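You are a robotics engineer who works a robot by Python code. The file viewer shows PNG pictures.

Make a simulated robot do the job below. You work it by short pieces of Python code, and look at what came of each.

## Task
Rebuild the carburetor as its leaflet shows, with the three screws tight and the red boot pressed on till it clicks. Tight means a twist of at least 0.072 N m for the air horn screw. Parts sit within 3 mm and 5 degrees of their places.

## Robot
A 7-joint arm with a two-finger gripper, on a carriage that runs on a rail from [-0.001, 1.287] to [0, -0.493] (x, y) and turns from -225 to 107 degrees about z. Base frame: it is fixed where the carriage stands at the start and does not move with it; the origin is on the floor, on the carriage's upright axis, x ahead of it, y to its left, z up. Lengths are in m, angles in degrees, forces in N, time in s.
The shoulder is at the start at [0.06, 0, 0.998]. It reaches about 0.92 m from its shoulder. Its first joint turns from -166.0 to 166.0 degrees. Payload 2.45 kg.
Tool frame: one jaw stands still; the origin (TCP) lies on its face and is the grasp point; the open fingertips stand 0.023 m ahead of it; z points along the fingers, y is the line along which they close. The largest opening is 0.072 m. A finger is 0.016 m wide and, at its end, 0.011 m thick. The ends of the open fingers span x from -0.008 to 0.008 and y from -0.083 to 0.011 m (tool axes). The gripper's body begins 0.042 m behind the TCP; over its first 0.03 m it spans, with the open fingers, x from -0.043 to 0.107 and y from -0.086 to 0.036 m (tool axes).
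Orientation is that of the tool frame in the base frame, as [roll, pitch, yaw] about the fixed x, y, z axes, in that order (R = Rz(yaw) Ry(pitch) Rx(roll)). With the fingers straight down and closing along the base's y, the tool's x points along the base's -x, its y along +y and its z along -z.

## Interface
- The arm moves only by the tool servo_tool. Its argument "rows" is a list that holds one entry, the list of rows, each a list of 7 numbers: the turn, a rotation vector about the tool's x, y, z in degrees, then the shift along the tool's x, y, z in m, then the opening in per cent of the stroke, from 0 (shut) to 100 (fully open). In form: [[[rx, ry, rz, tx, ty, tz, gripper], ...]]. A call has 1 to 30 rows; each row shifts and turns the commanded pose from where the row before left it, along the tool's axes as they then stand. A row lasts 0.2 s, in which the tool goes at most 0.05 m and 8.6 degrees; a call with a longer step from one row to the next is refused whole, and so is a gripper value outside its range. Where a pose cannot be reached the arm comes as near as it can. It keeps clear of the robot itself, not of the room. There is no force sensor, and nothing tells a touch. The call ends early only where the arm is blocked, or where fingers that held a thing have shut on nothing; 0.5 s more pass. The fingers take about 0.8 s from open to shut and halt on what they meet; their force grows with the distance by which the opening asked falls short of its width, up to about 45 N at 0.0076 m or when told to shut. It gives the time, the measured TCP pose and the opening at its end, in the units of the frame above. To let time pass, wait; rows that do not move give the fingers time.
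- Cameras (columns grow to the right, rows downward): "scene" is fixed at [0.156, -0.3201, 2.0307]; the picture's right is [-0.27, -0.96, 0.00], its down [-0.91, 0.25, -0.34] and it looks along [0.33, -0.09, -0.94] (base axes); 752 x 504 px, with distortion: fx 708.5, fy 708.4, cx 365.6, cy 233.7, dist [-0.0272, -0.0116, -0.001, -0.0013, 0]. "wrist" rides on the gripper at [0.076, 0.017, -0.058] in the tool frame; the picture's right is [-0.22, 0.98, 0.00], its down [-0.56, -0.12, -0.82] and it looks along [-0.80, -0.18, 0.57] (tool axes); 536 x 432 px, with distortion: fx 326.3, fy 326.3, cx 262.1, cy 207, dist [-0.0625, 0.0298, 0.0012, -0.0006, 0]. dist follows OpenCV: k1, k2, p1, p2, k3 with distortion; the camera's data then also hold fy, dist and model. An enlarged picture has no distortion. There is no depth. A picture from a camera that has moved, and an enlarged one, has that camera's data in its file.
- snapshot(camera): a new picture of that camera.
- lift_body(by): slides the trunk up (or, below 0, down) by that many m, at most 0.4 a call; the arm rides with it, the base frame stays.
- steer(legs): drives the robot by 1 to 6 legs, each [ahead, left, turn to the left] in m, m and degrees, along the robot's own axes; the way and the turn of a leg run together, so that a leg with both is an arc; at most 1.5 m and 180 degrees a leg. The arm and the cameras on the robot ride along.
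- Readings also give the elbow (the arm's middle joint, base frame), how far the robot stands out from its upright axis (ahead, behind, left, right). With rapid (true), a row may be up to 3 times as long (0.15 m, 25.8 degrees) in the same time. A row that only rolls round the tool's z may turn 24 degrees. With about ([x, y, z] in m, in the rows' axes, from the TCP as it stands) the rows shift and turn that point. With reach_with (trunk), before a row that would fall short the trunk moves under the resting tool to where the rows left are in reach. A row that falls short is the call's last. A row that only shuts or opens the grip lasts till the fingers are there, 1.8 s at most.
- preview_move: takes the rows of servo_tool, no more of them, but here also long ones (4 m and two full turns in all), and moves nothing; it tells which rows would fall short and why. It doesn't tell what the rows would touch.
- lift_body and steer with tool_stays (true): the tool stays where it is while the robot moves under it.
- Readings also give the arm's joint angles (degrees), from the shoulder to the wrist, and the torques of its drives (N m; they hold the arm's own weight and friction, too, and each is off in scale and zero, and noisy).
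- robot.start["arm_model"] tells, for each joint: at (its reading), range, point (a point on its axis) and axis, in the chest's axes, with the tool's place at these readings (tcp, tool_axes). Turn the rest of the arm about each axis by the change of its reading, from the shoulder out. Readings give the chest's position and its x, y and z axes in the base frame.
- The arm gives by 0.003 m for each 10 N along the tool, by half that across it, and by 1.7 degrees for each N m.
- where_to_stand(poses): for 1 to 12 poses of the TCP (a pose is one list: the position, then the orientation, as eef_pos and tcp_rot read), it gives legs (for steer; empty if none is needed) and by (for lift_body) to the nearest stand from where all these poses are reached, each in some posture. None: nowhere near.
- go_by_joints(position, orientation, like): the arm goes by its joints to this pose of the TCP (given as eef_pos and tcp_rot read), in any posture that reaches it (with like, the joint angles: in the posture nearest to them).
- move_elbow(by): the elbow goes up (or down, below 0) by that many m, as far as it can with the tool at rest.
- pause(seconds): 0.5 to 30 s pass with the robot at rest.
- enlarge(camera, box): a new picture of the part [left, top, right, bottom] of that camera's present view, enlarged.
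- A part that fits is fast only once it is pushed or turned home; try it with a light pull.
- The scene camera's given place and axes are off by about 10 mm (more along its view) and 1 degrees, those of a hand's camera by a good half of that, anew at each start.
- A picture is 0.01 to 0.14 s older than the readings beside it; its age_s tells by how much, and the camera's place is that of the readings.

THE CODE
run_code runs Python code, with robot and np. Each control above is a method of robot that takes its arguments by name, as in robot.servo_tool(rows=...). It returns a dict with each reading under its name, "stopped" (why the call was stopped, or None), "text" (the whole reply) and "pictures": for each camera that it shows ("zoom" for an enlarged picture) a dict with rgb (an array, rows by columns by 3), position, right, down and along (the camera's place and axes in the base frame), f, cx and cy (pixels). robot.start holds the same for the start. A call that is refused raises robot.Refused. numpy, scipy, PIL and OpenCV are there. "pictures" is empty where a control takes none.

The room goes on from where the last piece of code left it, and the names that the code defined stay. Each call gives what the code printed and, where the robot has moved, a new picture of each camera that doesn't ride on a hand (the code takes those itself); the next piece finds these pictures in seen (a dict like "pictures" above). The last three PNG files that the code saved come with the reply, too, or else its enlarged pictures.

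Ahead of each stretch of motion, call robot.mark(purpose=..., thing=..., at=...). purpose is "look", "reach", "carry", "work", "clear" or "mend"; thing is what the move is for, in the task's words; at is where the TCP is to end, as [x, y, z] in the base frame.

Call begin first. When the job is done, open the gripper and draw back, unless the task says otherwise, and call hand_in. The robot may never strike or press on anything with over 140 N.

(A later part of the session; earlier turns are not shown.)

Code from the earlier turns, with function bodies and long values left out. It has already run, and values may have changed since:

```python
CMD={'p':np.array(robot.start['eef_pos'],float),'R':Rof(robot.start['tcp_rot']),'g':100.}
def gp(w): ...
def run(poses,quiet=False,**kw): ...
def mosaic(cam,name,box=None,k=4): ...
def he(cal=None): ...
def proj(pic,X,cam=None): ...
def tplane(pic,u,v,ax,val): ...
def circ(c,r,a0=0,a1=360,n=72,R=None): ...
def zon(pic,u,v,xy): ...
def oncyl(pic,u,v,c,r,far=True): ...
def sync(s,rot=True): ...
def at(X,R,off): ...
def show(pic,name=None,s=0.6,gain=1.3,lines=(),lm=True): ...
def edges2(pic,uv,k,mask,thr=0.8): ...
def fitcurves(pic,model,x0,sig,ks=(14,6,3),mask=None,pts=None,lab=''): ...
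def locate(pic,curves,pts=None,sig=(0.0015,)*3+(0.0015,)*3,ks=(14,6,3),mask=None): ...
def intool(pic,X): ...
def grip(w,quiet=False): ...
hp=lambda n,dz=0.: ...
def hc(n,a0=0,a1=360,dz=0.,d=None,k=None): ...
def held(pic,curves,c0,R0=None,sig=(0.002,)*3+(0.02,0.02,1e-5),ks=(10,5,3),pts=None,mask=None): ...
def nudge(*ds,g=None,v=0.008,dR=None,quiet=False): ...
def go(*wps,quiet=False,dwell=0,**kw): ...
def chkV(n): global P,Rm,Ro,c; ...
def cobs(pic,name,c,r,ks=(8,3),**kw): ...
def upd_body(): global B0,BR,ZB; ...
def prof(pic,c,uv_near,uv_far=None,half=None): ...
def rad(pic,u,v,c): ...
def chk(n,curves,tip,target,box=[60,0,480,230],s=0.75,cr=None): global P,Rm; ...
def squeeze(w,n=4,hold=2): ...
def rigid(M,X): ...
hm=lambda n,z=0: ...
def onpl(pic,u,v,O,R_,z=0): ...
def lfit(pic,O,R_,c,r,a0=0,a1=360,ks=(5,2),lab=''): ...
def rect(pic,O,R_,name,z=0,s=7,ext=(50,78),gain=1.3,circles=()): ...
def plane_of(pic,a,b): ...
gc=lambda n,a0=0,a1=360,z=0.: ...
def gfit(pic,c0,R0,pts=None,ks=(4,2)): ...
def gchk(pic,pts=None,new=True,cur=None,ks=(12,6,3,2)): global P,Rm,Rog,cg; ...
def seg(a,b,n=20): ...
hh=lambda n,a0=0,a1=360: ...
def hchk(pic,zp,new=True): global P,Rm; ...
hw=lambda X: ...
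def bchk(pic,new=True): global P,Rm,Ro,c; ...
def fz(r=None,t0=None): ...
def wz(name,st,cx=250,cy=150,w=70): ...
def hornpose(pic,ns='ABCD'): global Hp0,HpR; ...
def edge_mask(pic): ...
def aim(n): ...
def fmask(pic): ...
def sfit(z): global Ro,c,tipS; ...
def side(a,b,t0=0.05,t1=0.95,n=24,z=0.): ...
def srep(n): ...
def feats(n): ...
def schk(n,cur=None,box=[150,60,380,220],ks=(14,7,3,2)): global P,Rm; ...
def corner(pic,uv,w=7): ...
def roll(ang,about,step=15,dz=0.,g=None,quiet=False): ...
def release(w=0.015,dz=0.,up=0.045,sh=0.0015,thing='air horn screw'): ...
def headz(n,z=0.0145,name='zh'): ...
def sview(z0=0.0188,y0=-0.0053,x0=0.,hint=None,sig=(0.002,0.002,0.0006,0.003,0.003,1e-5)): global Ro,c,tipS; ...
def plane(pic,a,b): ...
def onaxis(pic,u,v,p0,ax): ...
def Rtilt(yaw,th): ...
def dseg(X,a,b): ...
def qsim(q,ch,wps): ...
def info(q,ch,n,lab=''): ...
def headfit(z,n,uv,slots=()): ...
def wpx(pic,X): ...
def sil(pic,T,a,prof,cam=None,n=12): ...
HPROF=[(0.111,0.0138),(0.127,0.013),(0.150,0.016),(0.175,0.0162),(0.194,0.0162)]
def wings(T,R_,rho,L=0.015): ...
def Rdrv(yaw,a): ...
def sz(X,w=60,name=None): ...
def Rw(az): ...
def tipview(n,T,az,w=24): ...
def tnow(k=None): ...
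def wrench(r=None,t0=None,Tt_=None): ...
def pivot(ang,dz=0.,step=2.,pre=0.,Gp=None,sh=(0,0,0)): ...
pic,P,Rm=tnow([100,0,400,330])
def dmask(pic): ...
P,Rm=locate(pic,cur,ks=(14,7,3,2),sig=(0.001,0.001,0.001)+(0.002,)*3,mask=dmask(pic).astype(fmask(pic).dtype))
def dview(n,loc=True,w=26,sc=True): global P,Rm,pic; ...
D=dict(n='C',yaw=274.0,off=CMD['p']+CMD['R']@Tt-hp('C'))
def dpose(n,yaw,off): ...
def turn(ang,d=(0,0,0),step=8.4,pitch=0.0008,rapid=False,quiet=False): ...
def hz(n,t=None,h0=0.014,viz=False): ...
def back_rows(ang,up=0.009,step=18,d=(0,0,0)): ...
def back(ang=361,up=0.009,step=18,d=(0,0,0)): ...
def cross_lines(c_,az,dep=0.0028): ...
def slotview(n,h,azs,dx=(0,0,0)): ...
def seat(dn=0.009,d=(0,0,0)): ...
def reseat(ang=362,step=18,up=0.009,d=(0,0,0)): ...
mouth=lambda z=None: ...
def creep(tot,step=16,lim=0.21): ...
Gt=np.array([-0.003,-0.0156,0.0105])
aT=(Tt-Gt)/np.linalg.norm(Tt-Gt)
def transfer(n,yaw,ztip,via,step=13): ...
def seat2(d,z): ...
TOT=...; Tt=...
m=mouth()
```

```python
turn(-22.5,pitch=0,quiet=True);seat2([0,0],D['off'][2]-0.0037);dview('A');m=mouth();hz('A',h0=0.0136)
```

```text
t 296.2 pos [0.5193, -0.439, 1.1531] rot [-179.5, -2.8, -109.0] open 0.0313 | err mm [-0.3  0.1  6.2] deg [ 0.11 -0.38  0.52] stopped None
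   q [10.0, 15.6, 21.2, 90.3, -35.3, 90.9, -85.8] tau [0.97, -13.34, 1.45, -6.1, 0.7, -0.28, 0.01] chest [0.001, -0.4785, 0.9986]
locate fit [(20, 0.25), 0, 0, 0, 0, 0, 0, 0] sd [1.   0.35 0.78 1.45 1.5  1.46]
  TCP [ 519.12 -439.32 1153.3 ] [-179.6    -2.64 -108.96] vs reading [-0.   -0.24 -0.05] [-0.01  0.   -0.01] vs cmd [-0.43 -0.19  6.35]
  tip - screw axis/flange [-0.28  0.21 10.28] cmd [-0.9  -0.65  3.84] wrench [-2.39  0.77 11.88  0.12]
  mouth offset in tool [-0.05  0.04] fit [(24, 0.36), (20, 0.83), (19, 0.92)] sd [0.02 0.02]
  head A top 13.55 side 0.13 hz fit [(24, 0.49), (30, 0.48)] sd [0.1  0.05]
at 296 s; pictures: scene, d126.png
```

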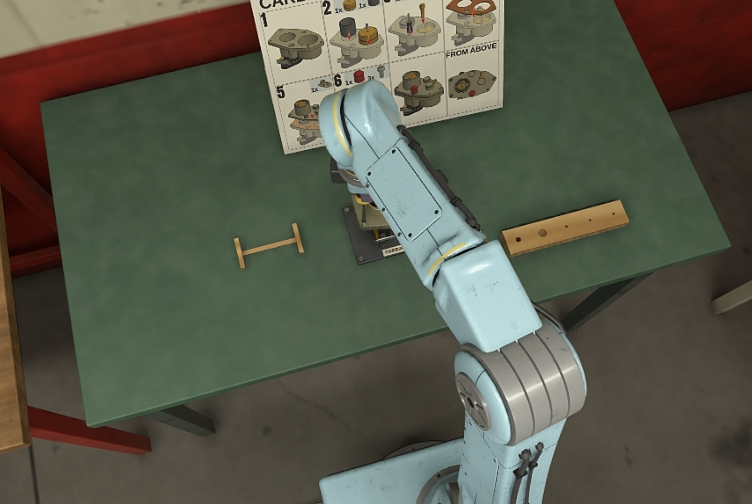

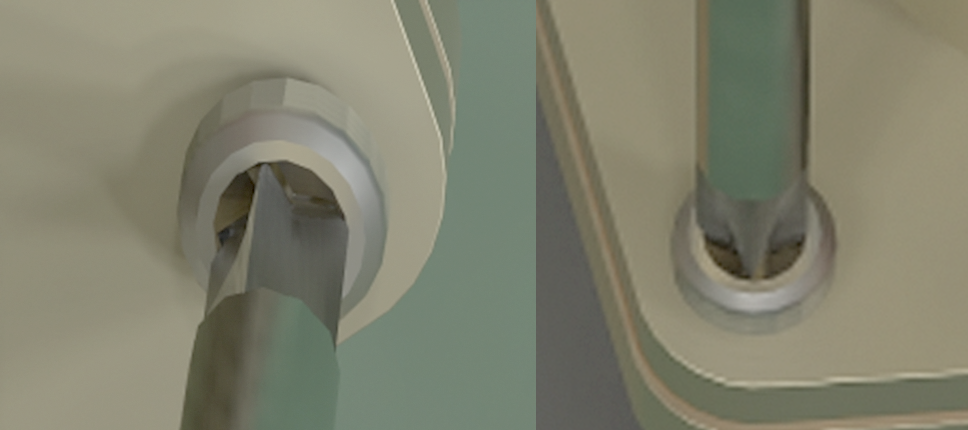

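```python
turn(266,step=13,rapid=True,d=(0.3,0,0));dview('A');m=mouth();hz('A',h0=0.013);TOT+=264;Tt=Tt+[m[0]/1000,m[1]/1000,0]
ok=reseat(271);print(ok)
```

```text
t 301.0 pos [0.5346, -0.4561, 1.1519] rot [-179.7, -3.3, -14.9] open 0.0313 | err mm [0.4 1.4 5.5] deg [ 0.05 -0.29  0.61] stopped None
   q [-21.8, 16.1, -24.0, 90.0, -18.5, 85.7, 166.5] tau [-0.37, -14.27, -0.08, -6.73, 0.9, 0.1, 0.07] chest [0.001, -0.4785, 0.9984]
locate fit [(2, 0.02), 0, 0, 0, 0, 0, (18, 0.25), 0] sd [0.35 0.36 0.76 1.45 1.45 1.46]
  TCP [ 534.94 -456.64 1152.22] [-179.66   -3.28  -14.78] vs reading [ 0.77 -0.07 -0.17] [-0.01 -0.02 -0.02] vs cmd [0.74 0.81 5.86]
  tip - screw axis/flange [0.78 0.47 9.15] cmd [-0.6  -0.65  3.25] wrench [-0.89  0.47  7.86  0.25]
  mouth offset in tool [-0.4   0.12] fit [(24, 0.53), (21, 0.51), (14, 1.22)] sd [0.02 0.02]
  head A top 13.04 side 0.08 hz fit [(24, 0.48), (29, 0.52)] sd [0.1  0.05]
t 306.0 pos [0.5192, -0.4403, 1.1517] rot [-179.7, -2.9, -104.1] open 0.0313 | err mm [-0.5  0.6  5.3] deg [ 0.1  -0.15  0.41] stopped None
   q [11.8, 15.8, 23.5, 90.2, -36.2, 91.2, -90.2] tau [0.85, -14.9, 1.68, -6.95, 0.42, -0.36, 0.09] chest [0.0012, -0.4785, 0.9978]
locate fit [(21, 0.22), 0, 0, 0, 0, 0, 0, 0] sd [1.   0.36 0.78 1.45 1.5  1.46]
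  TCP [ 519.17 -439.99 1152.26] [-179.77   -2.93 -104.07] vs reading [0.   0.13 0.03] [ 0.    0.   -0.01] vs cmd [-0.55  0.94  5.88]
  tip - screw axis/flange [-0.92  0.68  9.15] cmd [-0.6  -0.65  3.25] wrench [-2.44  1.28  8.91  0.15]
  mouth offset in tool [ 0.24 -0.07] fit [(24, 0.44), (21, 0.57), (13, 1.06)] sd [0.02 0.02]
True
at 306 s; pictures: scene, d127.png, d128.png
```

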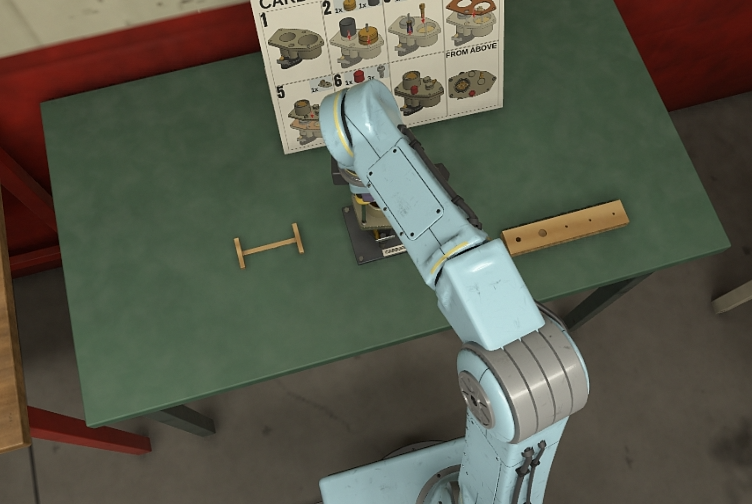

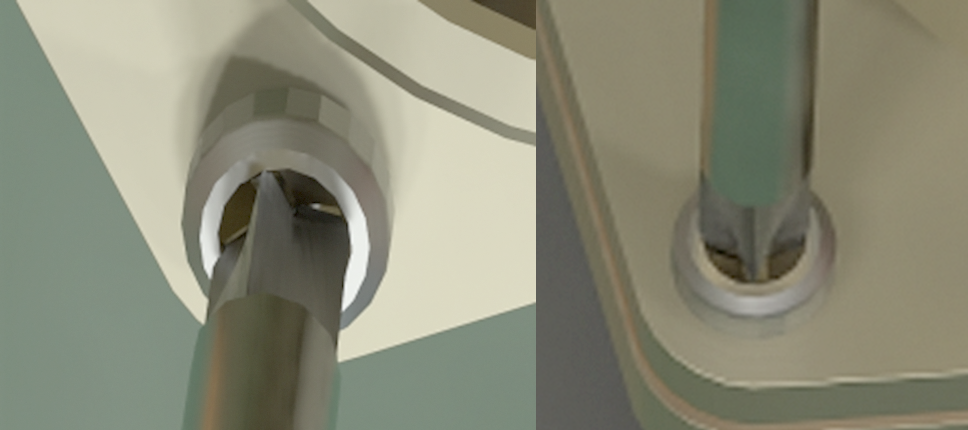

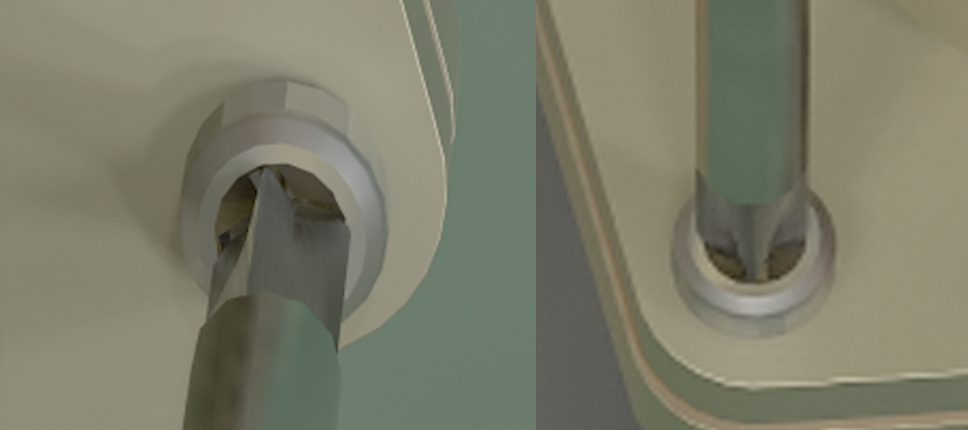

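```python
turn(273,step=13,rapid=True,d=(0.2,0,0));dview('A');m=mouth();hz('A',h0=0.0124);TOT+=272;Tt=Tt+[m[0]/2000,m[1]/2000,0]
ok=reseat(271);print(ok,TOT)
```

```text
t 310.9 pos [0.5361, -0.4557, 1.1513] rot [-179.9, -2.9, -17.4] open 0.0313 | err mm [1.8 1.7 5.5] deg [-0.03  0.15  0.1 ] stopped None
   q [-23.3, 16.5, -25.9, 89.6, -18.5, 86.5, 168.4] tau [0.18, -15.09, -0.57, -7.81, 1.21, -0.53, 0.16] chest [0.0013, -0.4785, 0.9977]
locate fit [(3, 0.04), 0, 0, 0, 0, 0, (16, 0.24), 0] sd [0.34 0.35 0.76 1.45 1.45 1.47]
  TCP [ 535.79 -456.11 1151.4 ] [-179.97   -2.91  -17.39] vs reading [0.11 0.32 0.04] [ 0.   -0.   -0.01] vs cmd [1.52 1.29 5.63]
  tip - screw axis/flange [0.61 0.34 8.24] cmd [-0.4  -0.65  2.64] wrench [-3.54  0.12  6.91  0.31]
  mouth offset in tool [-0.35 -0.08] fit [(24, 0.43), (21, 0.63), (7, 1.37)] sd [0.02 0.02]
  head A top 12.44 side 0.10 hz fit [(24, 0.25), (30, 0.5)] sd [0.1  0.05]
t 316.0 pos [0.5209, -0.4391, 1.1512] rot [179.9, -2.9, -106.0] open 0.0313 | err mm [1.  1.4 5.4] deg [0.2  0.23 0.49] stopped None
   q [10.4, 15.8, 21.7, 90.0, -35.8, 91.5, -88.8] tau [1.28, -15.88, 1.57, -8.67, 0.33, -0.57, 0.0] chest [0.0015, -0.4784, 0.9977]
locate fit [(20, 0.25), 0, 0, 0, 0, 0, 0, 0] sd [1.   0.35 0.78 1.45 1.5  1.46]
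  TCP [ 521.23 -440.15 1151.82] [ 179.96   -2.94 -106.15] vs reading [-0.   -0.32 -0.07] [-0.01  0.   -0.01] vs cmd [1.36 0.38 6.04]
  tip - screw axis/flange [0.41 0.27 8.63] cmd [-0.4  -0.65  2.64] wrench [-2.9   1.41  5.39  0.08]
  mouth offset in tool [-0.16  0.04] fit [(24, 0.51), (21, 0.58), (12, 1.33)] sd [0.02 0.02]
True 1176
at 316 s; pictures: scene, d129.png, d130.png
```

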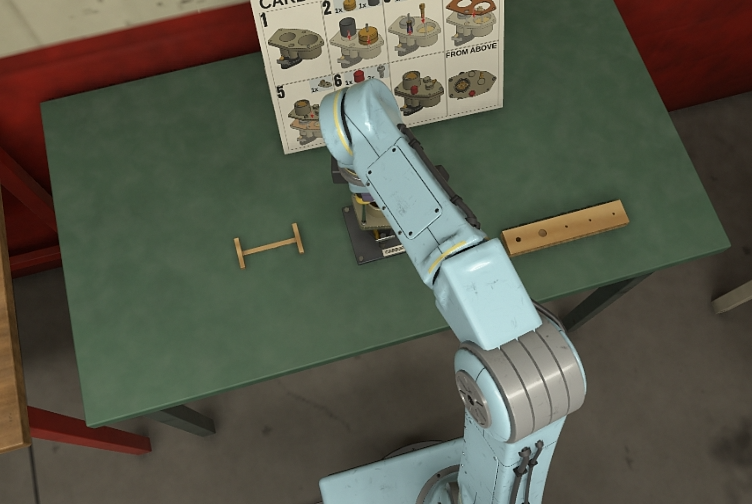

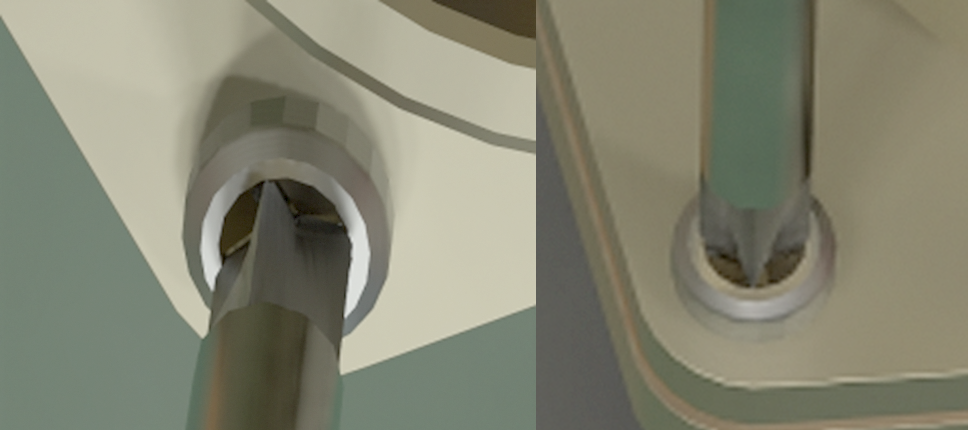

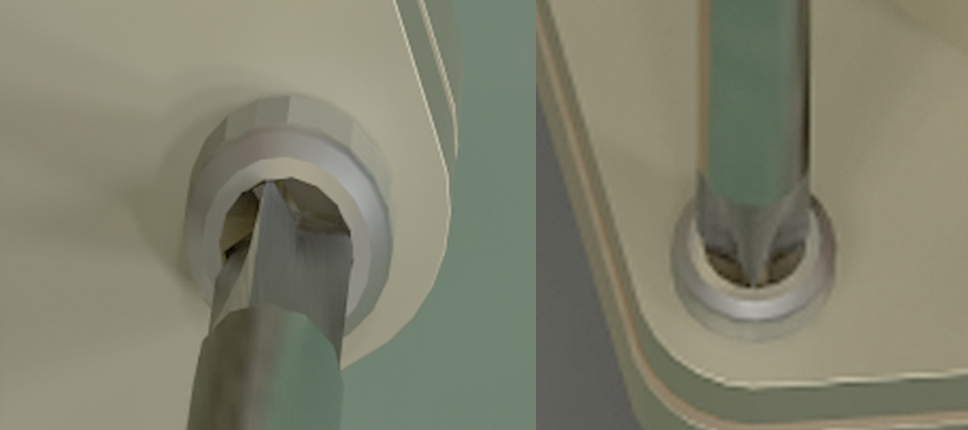

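```python
def turn2(ang,dz,step=8.4):
    n=int(np.ceil(abs(ang)/step));w=np.ones(n+1);w[0]=w[-1]=0.5;s=np.cumsum(w)/w.sum();o=D['off']-[0,0,dz];d=-np.array([0,0,0.0008*ang/360])
    r=run([dpose(D['n'],D['yaw'],o)]+[dpose(D['n'],D['yaw']-ang*k,o+d*k) for k in s]);D['yaw']-=ang;D['off']=o+d;return r
y0=D['yaw'];r=turn2(130,0.0015)
if r['joint torques'][6]<0.19: creep(135,step=15,lim=0.185)
dview('A');m=mouth();hz('A',h0=0.012);print(y0-D['yaw'])
```

```text
t 320.1 pos [0.5474, -0.4303, 1.1526] rot [179.9, -3.2, 124.1] open 0.0313 | err mm [ 0.6 -0.2  8.6] deg [ 0.29 -0.14  0.59] stopped None
   q [-4.7, 19.2, 0.5, 83.8, -25.4, 94.0, 31.9] tau [0.18, -15.22, -0.12, -6.46, 0.15, 0.04, 0.03] chest [0.0011, -0.4784, 0.9977]
yaw 108 tau [0.68, -15.53, -0.34, -6.59, 0.17, 0.1, 0.06] yawerr 0.8 dz 7.0 open 0.0313 t 320.9
yaw 94 tau [0.16, -16.52, 0.04, -5.93, 0.35, -0.15, 0.07] yawerr 0.7 dz 8.5 open 0.0313 t 322.0
yaw 78 tau [0.95, -16.09, -0.36, -6.27, 0.4, -0.01, 0.09] yawerr 0.8 dz 7.1 open 0.0313 t 322.9
yaw 64 tau [0.55, -15.79, 0.16, -6.53, 0.78, 0.0, 0.12] yawerr 0.5 dz 8.2 open 0.0313 t 324.0
yaw 48 tau [0.03, -14.84, -0.72, -6.93, 0.53, 0.03, 0.02] yawerr 0.8 dz 6.8 open 0.0313 t 325.0
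yaw 34 tau [0.37, -15.16, -0.84, -6.5, 0.68, -0.31, 0.18] yawerr 0.8 dz 7.1 open 0.0313 t 326.1
yaw 18 tau [-0.04, -14.18, -0.94, -5.82, 0.62, -0.07, 0.14] yawerr 0.9 dz 6.8 open 0.0313 t 327.1
yaw 4 tau [1.49, -13.81, -1.24, -6.38, 0.71, -0.07, 0.12] yawerr 1.2 dz 8.3 open 0.0313 t 328.2
yaw -12 tau [0.31, -13.4, -1.02, -6.18, 0.84, -0.13, 0.35] yawerr 1.4 dz 8.3 open 0.0313 t 329.1
locate fit [(2, 0.21), 0, 0, 0, 0, 0, (16, 0.01), 0] sd [0.36 0.35 0.76 1.44 1.45 1.41]
  TCP [ 537.95 -456.6  1151.51] [-179.86   -2.92  -10.2 ] vs reading [0.28 0.97 0.09] [ 0.02 -0.01 -0.  ] vs cmd [1.86 0.94 7.82]
  tip - screw axis/flange [0.73 0.23 8.37] cmd [-0.4  -0.65  0.55] wrench [-1.87  0.98 10.15  0.54]
  mouth offset in tool [-0.35 -0.1 ] fit [(24, 0.36), (21, 0.89), (15, 1.25)] sd [0.02 0.02]
  head A top 11.94 side 0.10 hz fit [(24, 0.26), (30, 0.24)] sd [0.08 0.04]
265.0
at 329 s; pictures: scene, d131.png
```

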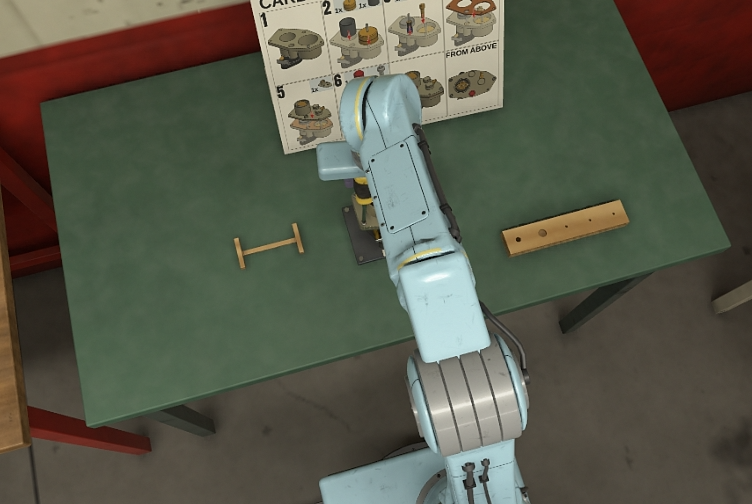

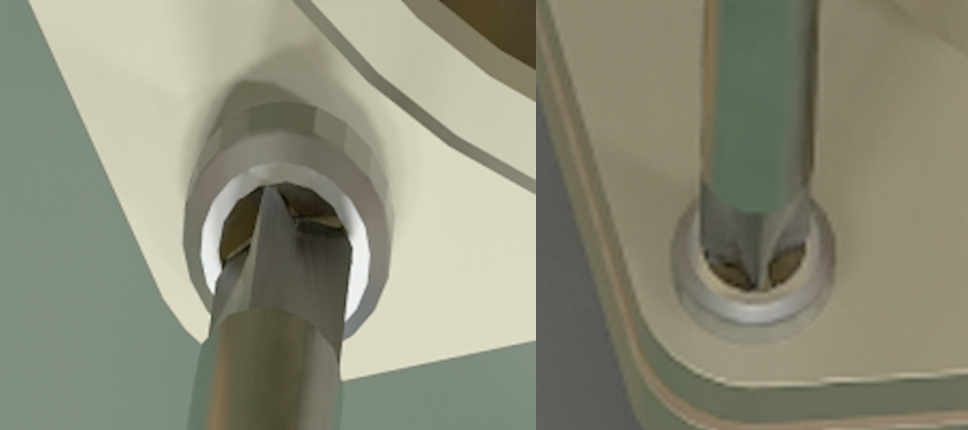

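```python
creep(3,step=3);dview('A');m=mouth();Tt=Tt+[m[0]/1000*0.7,m[1]/1000*0.5,0];print(Tt)
mosaic('wrist',pic,[100,0,400,330]);show(pic,s=0.6,lm=False,lines=[proj(pic,c_,he()) for c_ in sil(pic,Tt,aT,HPROF,cam=he(),n=30)])
```

```text
yaw -14 tau [-0.11, -13.68, -0.41, -5.73, 0.92, -0.02, 0.39] yawerr 1.4 dz 7.2 open 0.0313 t 329.6
locate fit [(3, 0.05), 0, 0, 0, 0, 0, (22, 0.25), 0] sd [0.35 0.34 0.76 1.44 1.45 1.42]
  TCP [ 536.72 -455.89 1150.62] [179.98  -2.97 -13.16] vs reading [ 0.94  0.2  -0.16] [-0.   -0.02 -0.02] vs cmd [1.46 1.64 6.93]
  tip - screw axis/flange [0.37 0.46 7.43] cmd [-0.4  -0.65  0.55] wrench [-1.66  0.64 10.7   0.55]
  mouth offset in tool [-0.34 -0.09] fit [(24, 0.36), (20, 1.03), (12, 0.85)] sd [0.02 0.02]
[-0.0128 -0.0151  0.172 ]
at 330 s; pictures: scene, d132.png, M132s.png
```

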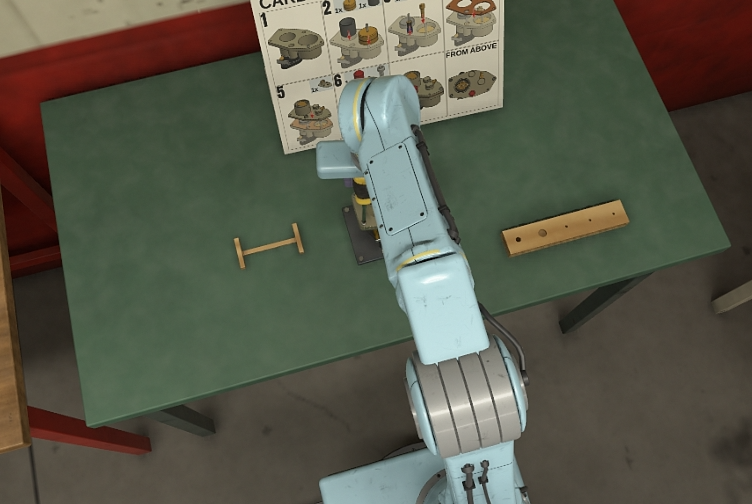

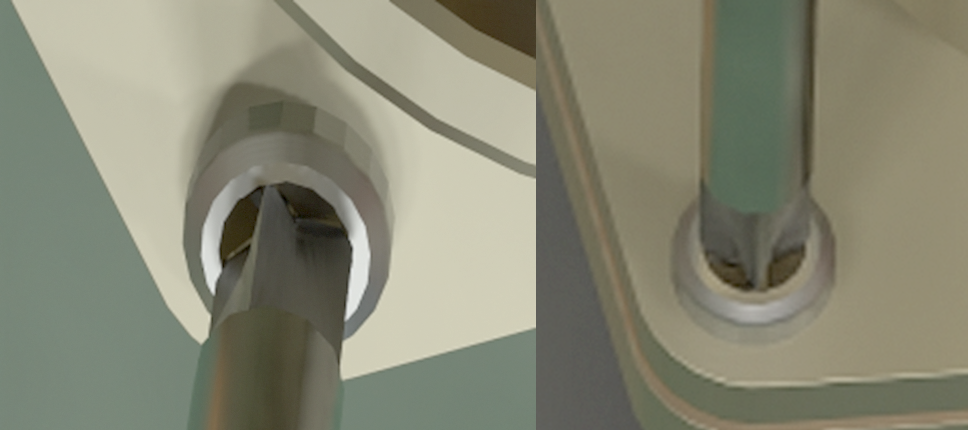

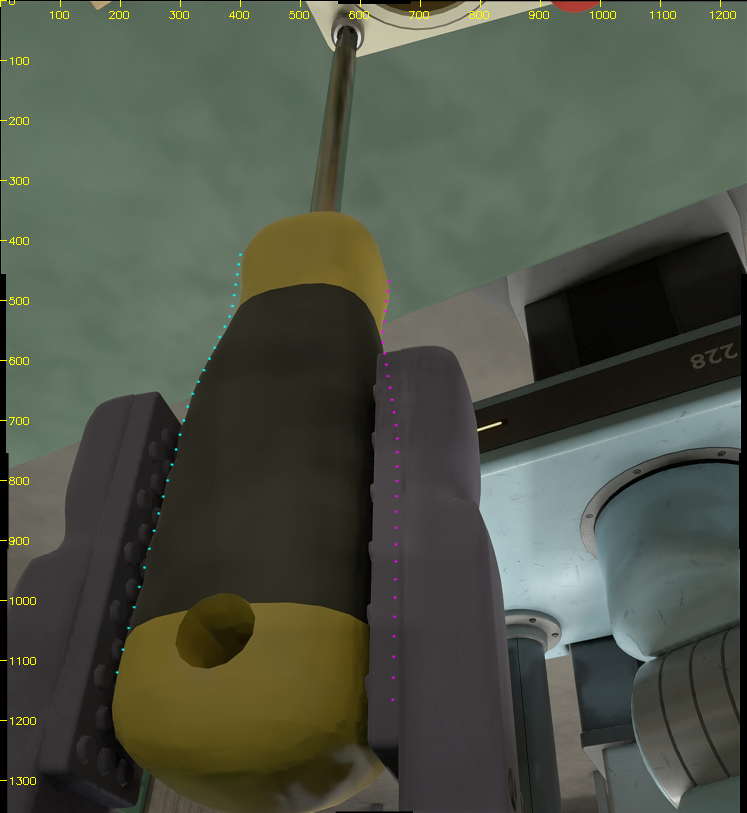

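```python
def rez(dz):
    CMD['p']=CMD['p']+[0,0,dz];D['off']=D['off']+[0,0,dz]
rez(0.0048);aT=(Tt-Gt)/np.linalg.norm(Tt-Gt)
ps,off=transfer('B',270.8,0.0185,[(-20,67,14),(-8,73,19),(10,73,21)],step=15)
robot.mark(purpose='carry',thing='screwdriver',at=(ps[-1][0]-[0,0,0.009]).tolist())
print([round(float(dseg(hw(circ(hm('V',33),0.023)),p_+R_@Gt,p_+R_@Tt))*1000) for p_,R_,_ in ps])
run(ps,rapid=True);D.update(n='B',yaw=270.8,off=off);dview('B');hz('B',h0=0.015)
```

```text
[17, 17, 17, 18, 20, 20, 21, 21, 22, 22, 21, 21, 22, 22, 21, 20, 18, 17, 16, 16, 16, 16, 16, 16]
t 334.8 pos [0.5714, -0.443, 1.1613] rot [-179.7, -3.4, -88.5] open 0.0313 | err mm [ 3.2  1.2 -0.4] deg [ 0.09 -0.11  0.71] stopped None
   q [13.5, 23.6, 28.8, 78.3, -44.6, 98.0, -106.1] tau [0.9, -18.79, 1.9, -9.07, 0.18, -0.22, 0.05] chest [0.0015, -0.4784, 0.9985]
locate fit [(22, 0.12), 0, 0, 0, 0, 0, 0, 0] sd [1.   0.37 0.77 1.45 1.49 1.44]
  TCP [ 570.9 -443.3 1161.7] [-179.82   -3.36  -88.61] vs reading [-0.   -0.24 -0.05] [-0.01  0.   -0.01] vs cmd [2.73 0.93 0.03]
  tip - screw axis/flange [ 2.27  0.83 18.53] cmd [-0.4  -0.65 18.5 ] wrench [-1.34  1.78  0.83  0.1 ]
  head B top 15.02 side 0.09 hz fit [(24, 0.4), (29, 0.26)] sd [0.09 0.05]
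at 335 s; pictures: scene, d133.png
```

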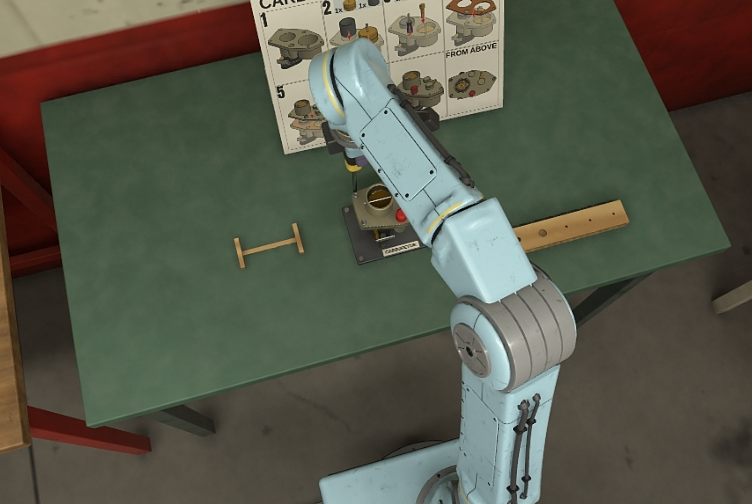

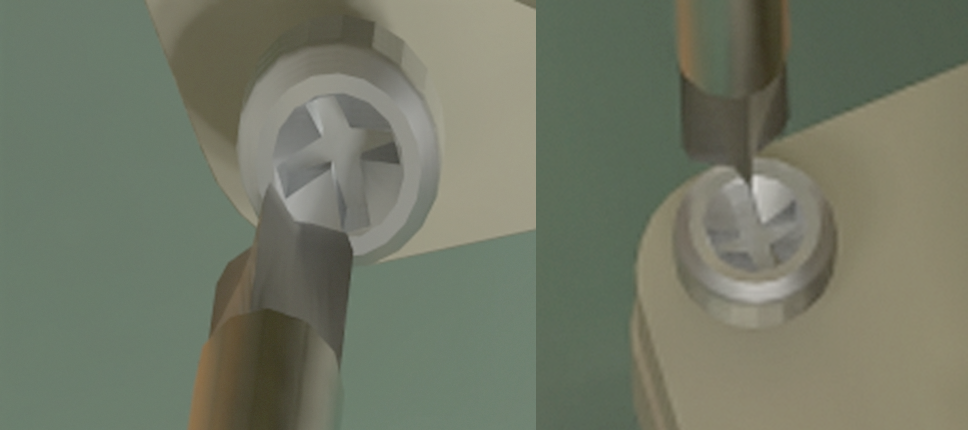

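```python
X=tplane('y133',338,165,2,0.1755);print(Rm@(Tt-X)*1000)
def shift(d):
    o=D['off']+np.array(d)/1000.;run([dpose(D['n'],D['yaw'],(o+D['off'])/2),dpose(D['n'],D['yaw'],o)]);D['off']=o
shift([-2.0,-0.4,-2.0]);dview('B')
```

```text
[2.1967 0.5711 3.4826]
t 335.7 pos [0.5667, -0.4428, 1.1601] rot [-179.8, -3.4, -88.9] open 0.0313 | err mm [0.5 1.8 0.4] deg [ 0.09 -0.01  0.31] stopped None
   q [13.7, 23.2, 28.9, 79.3, -44.1, 97.1, -105.6] tau [0.51, -18.23, 1.71, -8.78, 0.04, -0.2, -0.03] chest [0.0013, -0.4784, 0.9985]
locate fit [(24, 0.0), 0, 0, 0, 0, 0, 0, 0] sd [1.   0.37 0.77 1.45 1.49 1.43]
  TCP [ 567.41 -443.52 1159.97] [-179.76   -3.39  -88.81] vs reading [0.   0.14 0.03] [ 0.    0.   -0.01] vs cmd [1.24 1.1  0.3 ]
  tip - screw axis/flange [-1.02  0.46 16.82] cmd [-2.4  -1.05 16.5 ] wrench [-1.13  2.16  1.65  0.01]
at 336 s; pictures: scene, d134.png
```

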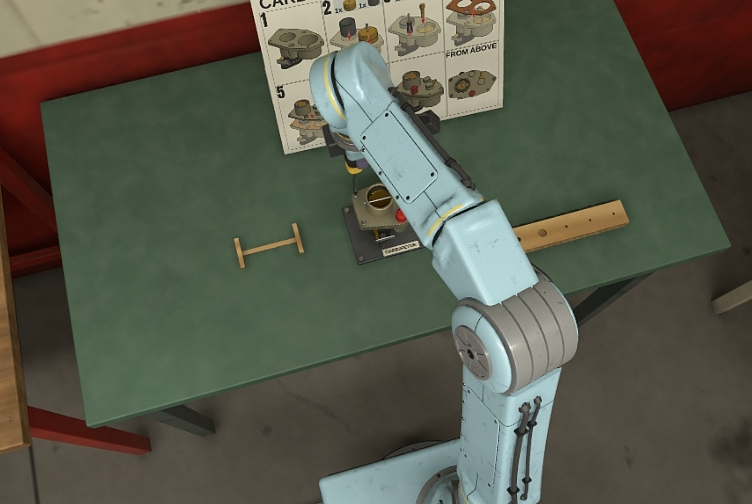

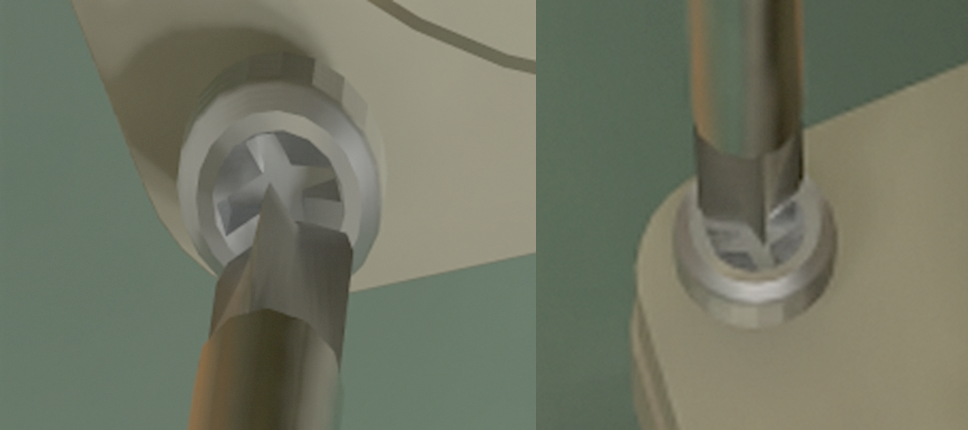

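```python
X=tplane('y134',279,202,2,0.1738);e=Rm@(Tt-X)*1000;print(e)
seat2([-e[0]*0.6,-e[1]*0.6],0.0086);dview('B');m=mouth()
if abs(m[0])<0.4 and abs(m[1])<0.4:
    robot.mark(purpose='work',thing='air horn screw',at=(hp('B',0.181)).tolist())
    turn(292,step=13,rapid=True,d=(0.6,0.2,0));dview('B');m=mouth();hz('B',h0=0.0144);TOT=290
```

```text
[-0.479   0.2154  1.7878]
t 336.9 pos [0.5666, -0.4446, 1.1531] rot [-179.3, -3.4, -88.7] open 0.0313 | err mm [0.1 0.2 1.3] deg [ 0.1  -0.51  0.54] stopped None
   q [14.1, 23.1, 29.0, 80.5, -43.3, 95.2, -104.7] tau [1.11, -15.25, 1.52, -5.79, -0.04, -0.1, 0.01] chest [0.001, -0.4777, 0.9985]
locate fit [(24, 0.13), 0, 0, 0, 0, 0, 0, 0] sd [1.   0.37 0.77 1.45 1.49 1.43]
  TCP [ 567.03 -444.11 1154.05] [-179.36   -3.28  -88.83] vs reading [-0.   -0.06 -0.01] [-0.    0.01 -0.01] vs cmd [0.57 0.65 2.28]
  tip - screw axis/flange [-0.22  0.22 11.02] cmd [-2.11 -1.17  8.6 ] wrench [-1.05  2.63  8.99  0.03]
  mouth offset in tool [-0.31 -0.16] fit [(24, 0.48), (22, 0.76), (9, 0.87)] sd [0.02 0.02]
t 342.1 pos [0.5797, -0.4564, 1.1532] rot [-179.3, -3.7, -20.8] open 0.0313 | err mm [0.5 1.  2.1] deg [ 0.4  -0.38  0.44] stopped None
   q [-24.5, 23.8, -31.8, 80.2, -14.6, 90.4, 166.2] tau [0.64, -15.69, -1.58, -5.62, 0.6, -0.18, 0.08] chest [0.0012, -0.4777, 0.9988]
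locate fit [(19, 0.0), 0, 0, 0, 0, 0, (4, 0.05), 0] sd [0.45 0.34 0.74 1.45 1.44 1.47]
  TCP [ 580.41 -457.06 1153.07] [-179.41   -3.62  -20.86] vs reading [ 0.47  0.06 -0.13] [ 0.   -0.01  0.  ] vs cmd [1.21 0.35 1.95]
  tip - screw axis/flange [ 0.39  0.38 10.01] cmd [-1.51 -0.97  7.95] wrench [-0.86  1.87  7.04  0.29]
  mouth offset in tool [-0.34 -0.06] fit [(23, 0.42), (19, 0.78), (10, 1.25)] sd [0.02 0.02]
  head B top 14.35 side 0.11 hz fit [(21, 0.27), (18, 0.46)] sd [0.11 0.06]
at 342 s; pictures: scene, d135.png, d136.png
```

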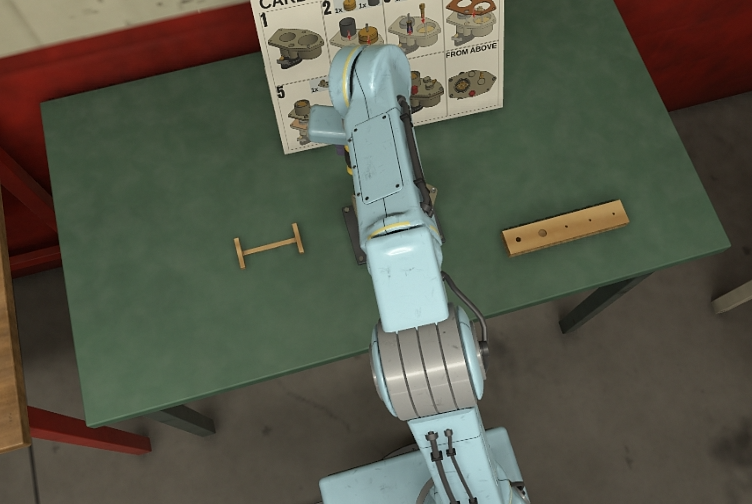

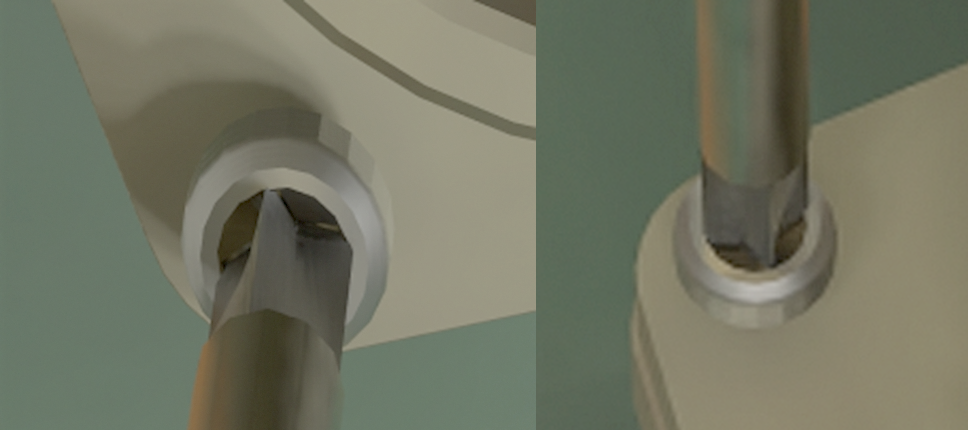

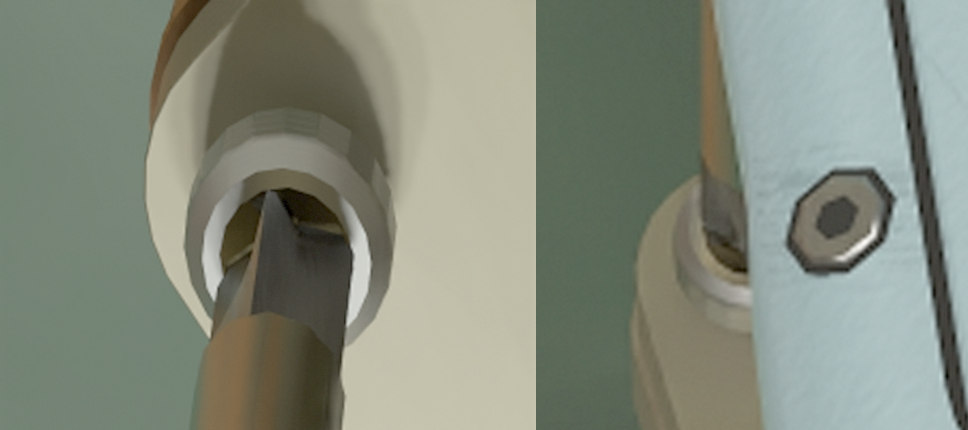

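```python
Tt=Tt+[m[0]/1000*0.7,m[1]/1000*0.5,0]
def stroke(ang,h0,d=(0,0,0)):
    global TOT,Tt,m
    turn(ang,step=13,rapid=True,d=d);dview(D['n']);m=mouth();hz(D['n'],h0=h0);TOT+=ang-1;Tt=Tt+[m[0]/1000*0.7,m[1]/1000*0.5,0];print('TOT',TOT)
ok=reseat(271,d=(-0.2,0,0))
if ok and wrench()[2]>4.5: stroke(275,0.0138);back(361);dview('B')
```

```text
t 347.3 pos [0.5684, -0.4374, 1.1523] rot [-179.7, -3.3, -109.5] open 0.0313 | err mm [1.5 1.6 1.2] deg [ 0.14 -0.17  0.71] stopped None
   q [10.2, 23.4, 24.4, 79.2, -42.2, 97.3, -85.8] tau [0.61, -16.22, 1.59, -6.18, 0.14, -0.24, 0.1] chest [0.0017, -0.4776, 0.9982]
locate fit [(9, 0.01), (3, 0.01), 0, 0, 0, 0, 0, 0] sd [0.36 0.34 0.76 1.45 1.45 1.49]
  TCP [ 568.89 -437.99 1152.77] [-179.68   -3.36 -109.58] vs reading [ 0.64 -0.38  0.05] [-0.01 -0.01 -0.  ] vs cmd [2.03 1.01 1.63]
  tip - screw axis/flange [0.84 0.45 9.62] cmd [-1.71 -0.97  7.95] wrench [-1.51  2.11  7.82  0.12]
  mouth offset in tool [-0.27 -0.08] fit [(24, 0.69), (23, 0.52), (11, 0.86)] sd [0.02 0.02]
t 352.4 pos [0.5792, -0.4568, 1.1536] rot [-179.5, -3.7, -24.7] open 0.0313 | err mm [1.1 0.5 3.1] deg [ 0.19 -0.32  0.53] stopped None
   q [-25.1, 23.7, -32.5, 80.3, -14.6, 90.6, 169.9] tau [-0.06, -16.03, -1.26, -5.64, 0.43, 0.04, 0.05] chest [-0.0002, -0.4787, 0.9971]
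locate fit [(20, 0.01), 0, 0, 0, 0, 0, (5, 0.06), 0] sd [0.44 0.35 0.74 1.45 1.44 1.46]
  TCP [ 579.62 -456.74 1152.89] [-179.45   -3.68  -24.67] vs reading [ 0.44  0.09 -0.11] [ 0.   -0.01  0.  ] vs cmd [1.49 0.52 2.37]
  tip - screw axis/flange [0.61 0.31 9.8 ] cmd [-1.71 -0.97  7.34] wrench [0.22 2.   6.2  0.25]
  mouth offset in tool [-0.3  -0.03] fit [(23, 0.33), (21, 0.57), (9, 0.91)] sd [0.02 0.02]
  head B top 13.76 side 0.06 hz fit [(14, 0.39), (25, 0.64)] sd [0.13 0.06]
TOT 564
t 357.8 pos [0.5798, -0.4567, 1.159] rot [-179.7, -3.6, -23.4] open 0.0313 | err mm [ 1.2  0.7 -0.5] deg [ 0.05 -0.15  0.81] stopped None
   q [22.1, 25.0, 38.7, 79.2, -45.5, 93.6, -168.4] tau [0.55, -18.95, 2.72, -7.83, 0.42, -0.27, 0.08] chest [0.0003, -0.4775, 0.9983]
locate fit [(19, 0.0), 0, 0, 0, 0, 0, (4, 0.0), 0] sd [0.45 0.35 0.74 1.45 1.44 1.47]
  TCP [ 580.44 -456.8  1158.54] [-179.64   -3.46  -23.46] vs reading [ 0.03 -0.07 -0.02] [-0. -0.  0.] vs cmd [ 1.86  0.63 -1.  ]
  tip - screw axis/flange [ 0.07  0.2  15.39] cmd [-1.71 -0.97 16.34] wrench [-1.66  0.75  2.89  0.12]
at 358 s; pictures: scene, d137.png, d138.png, d139.png
```

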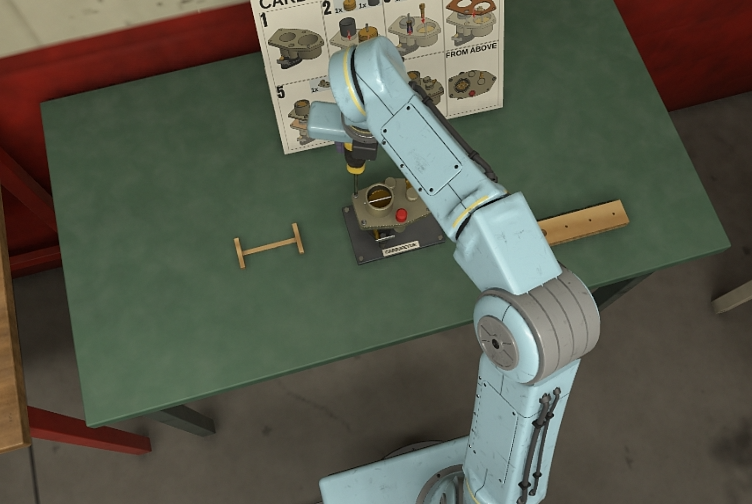

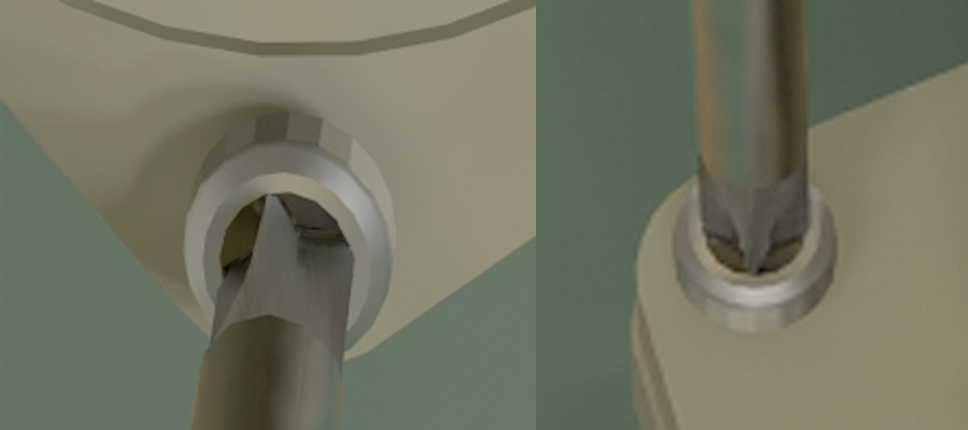

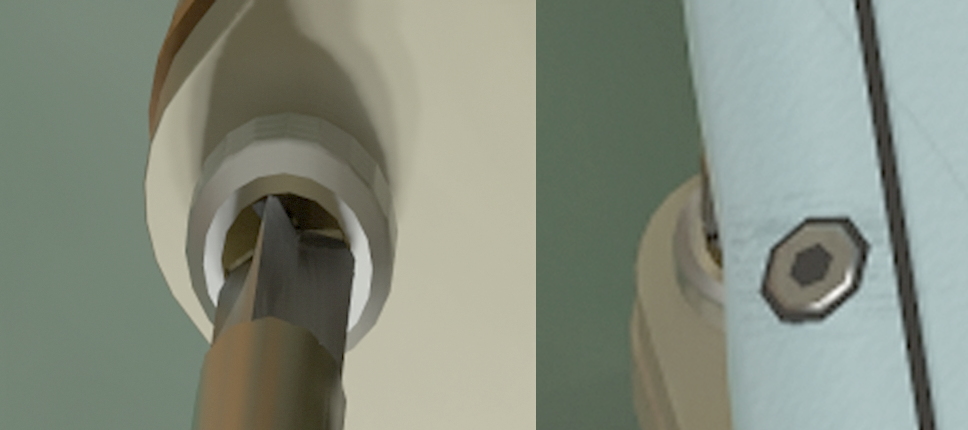

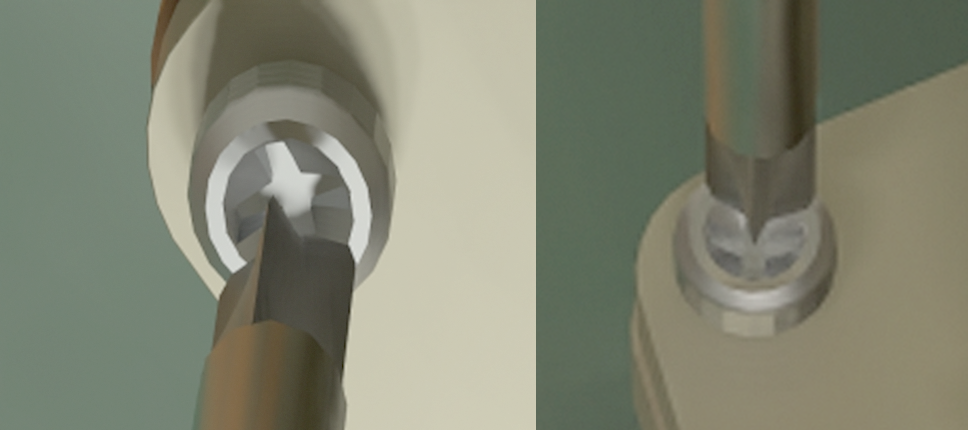

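```python
hz('B',h0=0.0138)
seat(d=(0.2,0.2,0));dview('B');m=mouth()
if abs(m[0])<0.45 and abs(m[1])<0.4 and wrench()[2]>4.5:
    stroke(361,0.013);ok=reseat(271,d=(-0.2,-0.2,0));hz('B',h0=0.013);print(ok)
```

```text
head B top 13.75 side 0.10 hz fit [(24, 0.38), (29, 0.24)] sd [0.09 0.05]
t 358.9 pos [0.58, -0.4571, 1.1537] rot [-179.6, -3.7, -23.6] open 0.0313 | err mm [1.2 0.1 3.2] deg [ 0.11 -0.28  0.62] stopped None
   q [22.2, 25.0, 38.7, 80.2, -45.1, 92.0, -167.2] tau [0.3, -15.57, 2.96, -5.87, 0.48, -0.17, 0.13] chest [-0.0002, -0.4776, 0.9985]
locate fit [(19, 0.24), 0, 0, 0, 0, 0, (4, 0.04), 0] sd [0.45 0.34 0.74 1.45 1.44 1.47]
  TCP [ 579.93 -456.29 1153.24] [-179.62   -3.8   -23.55] vs reading [0.16 0.72 0.09] [ 0.02 -0.   -0.01] vs cmd [1.14 0.94 2.7 ]
  tip - screw axis/flange [ 0.54  0.35 10.08] cmd [-1.51 -0.77  7.34] wrench [-1.84  0.2   9.2   0.15]
  mouth offset in tool [-0.22  0.04] fit [(24, 0.4), (22, 0.42), (7, 1.15)] sd [0.02 0.02]
t 365.1 pos [0.5802, -0.4571, 1.1525] rot [-179.6, -3.4, -24.6] open 0.0313 | err mm [1.7 0.1 2.8] deg [ 0.23 -0.01  0.62] stopped None
   q [-25.7, 24.2, -33.7, 80.0, -14.2, 91.1, 169.2] tau [0.5, -17.42, -2.09, -6.37, 0.55, -0.25, 0.02] chest [0.0003, -0.4774, 0.9978]
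locate fit [(20, 0.01), 0, 0, 0, 0, 0, (5, 0.17), 0] sd [0.45 0.35 0.73 1.45 1.44 1.46]
  TCP [ 580.91 -457.1  1152.33] [-179.53   -3.39  -24.7 ] vs reading [ 0.73  0.33 -0.15] [ 0.01 -0.02  0.  ] vs cmd [2.4  0.06 2.59]
  tip - screw axis/flange [0.84 0.2  9.21] cmd [-1.51 -0.77  6.54] wrench [-0.68  2.16  3.91  0.23]
  mouth offset in tool [-0.33  0.04] fit [(24, 0.45), (23, 0.39), (13, 0.89)] sd [0.02 0.02]
  head B top 13.35 side -0.54 hz fit [(21, 0.83), (14, 1.07)] sd [0.14 0.08]
TOT 924
t 370.0 pos [0.5663, -0.4386, 1.1522] rot [-179.7, -3.2, -113.2] open 0.0313 | err mm [-0.6 -0.3  2.4] deg [ 0.22 -0.22  1.01] stopped None
   q [9.5, 23.3, 23.3, 79.4, -41.5, 97.0, -82.3] tau [1.22, -16.01, 0.96, -6.23, 0.04, -0.27, -0.07] chest [-0.0001, -0.4775, 0.9982]
locate fit [(9, 0.01), (4, 0.13), 0, 0, 0, 0, 0, 0] sd [0.36 0.33 0.76 1.45 1.45 1.49]
  TCP [ 568.42 -438.13 1152.2 ] [-179.63   -3.18 -113.3 ] vs reading [ 0.93 -0.37  0.12] [-0.01 -0.02 -0.  ] vs cmd [1.48 0.2  2.45]
  tip - screw axis/flange [0.68 0.1  9.06] cmd [-1.71 -0.97  6.54] wrench [-1.2   2.65  7.88 -0.03]
  mouth offset in tool [-0.35  0.02] fit [(24, 0.41), (23, 0.67), (10, 0.98)] sd [0.02 0.02]
  head B top 12.98 side 0.10 hz fit [(24, 0.25), (30, 0.39)] sd [0.09 0.05]
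True
at 370 s; pictures: scene, d140.png, d141.png, d142.png
```

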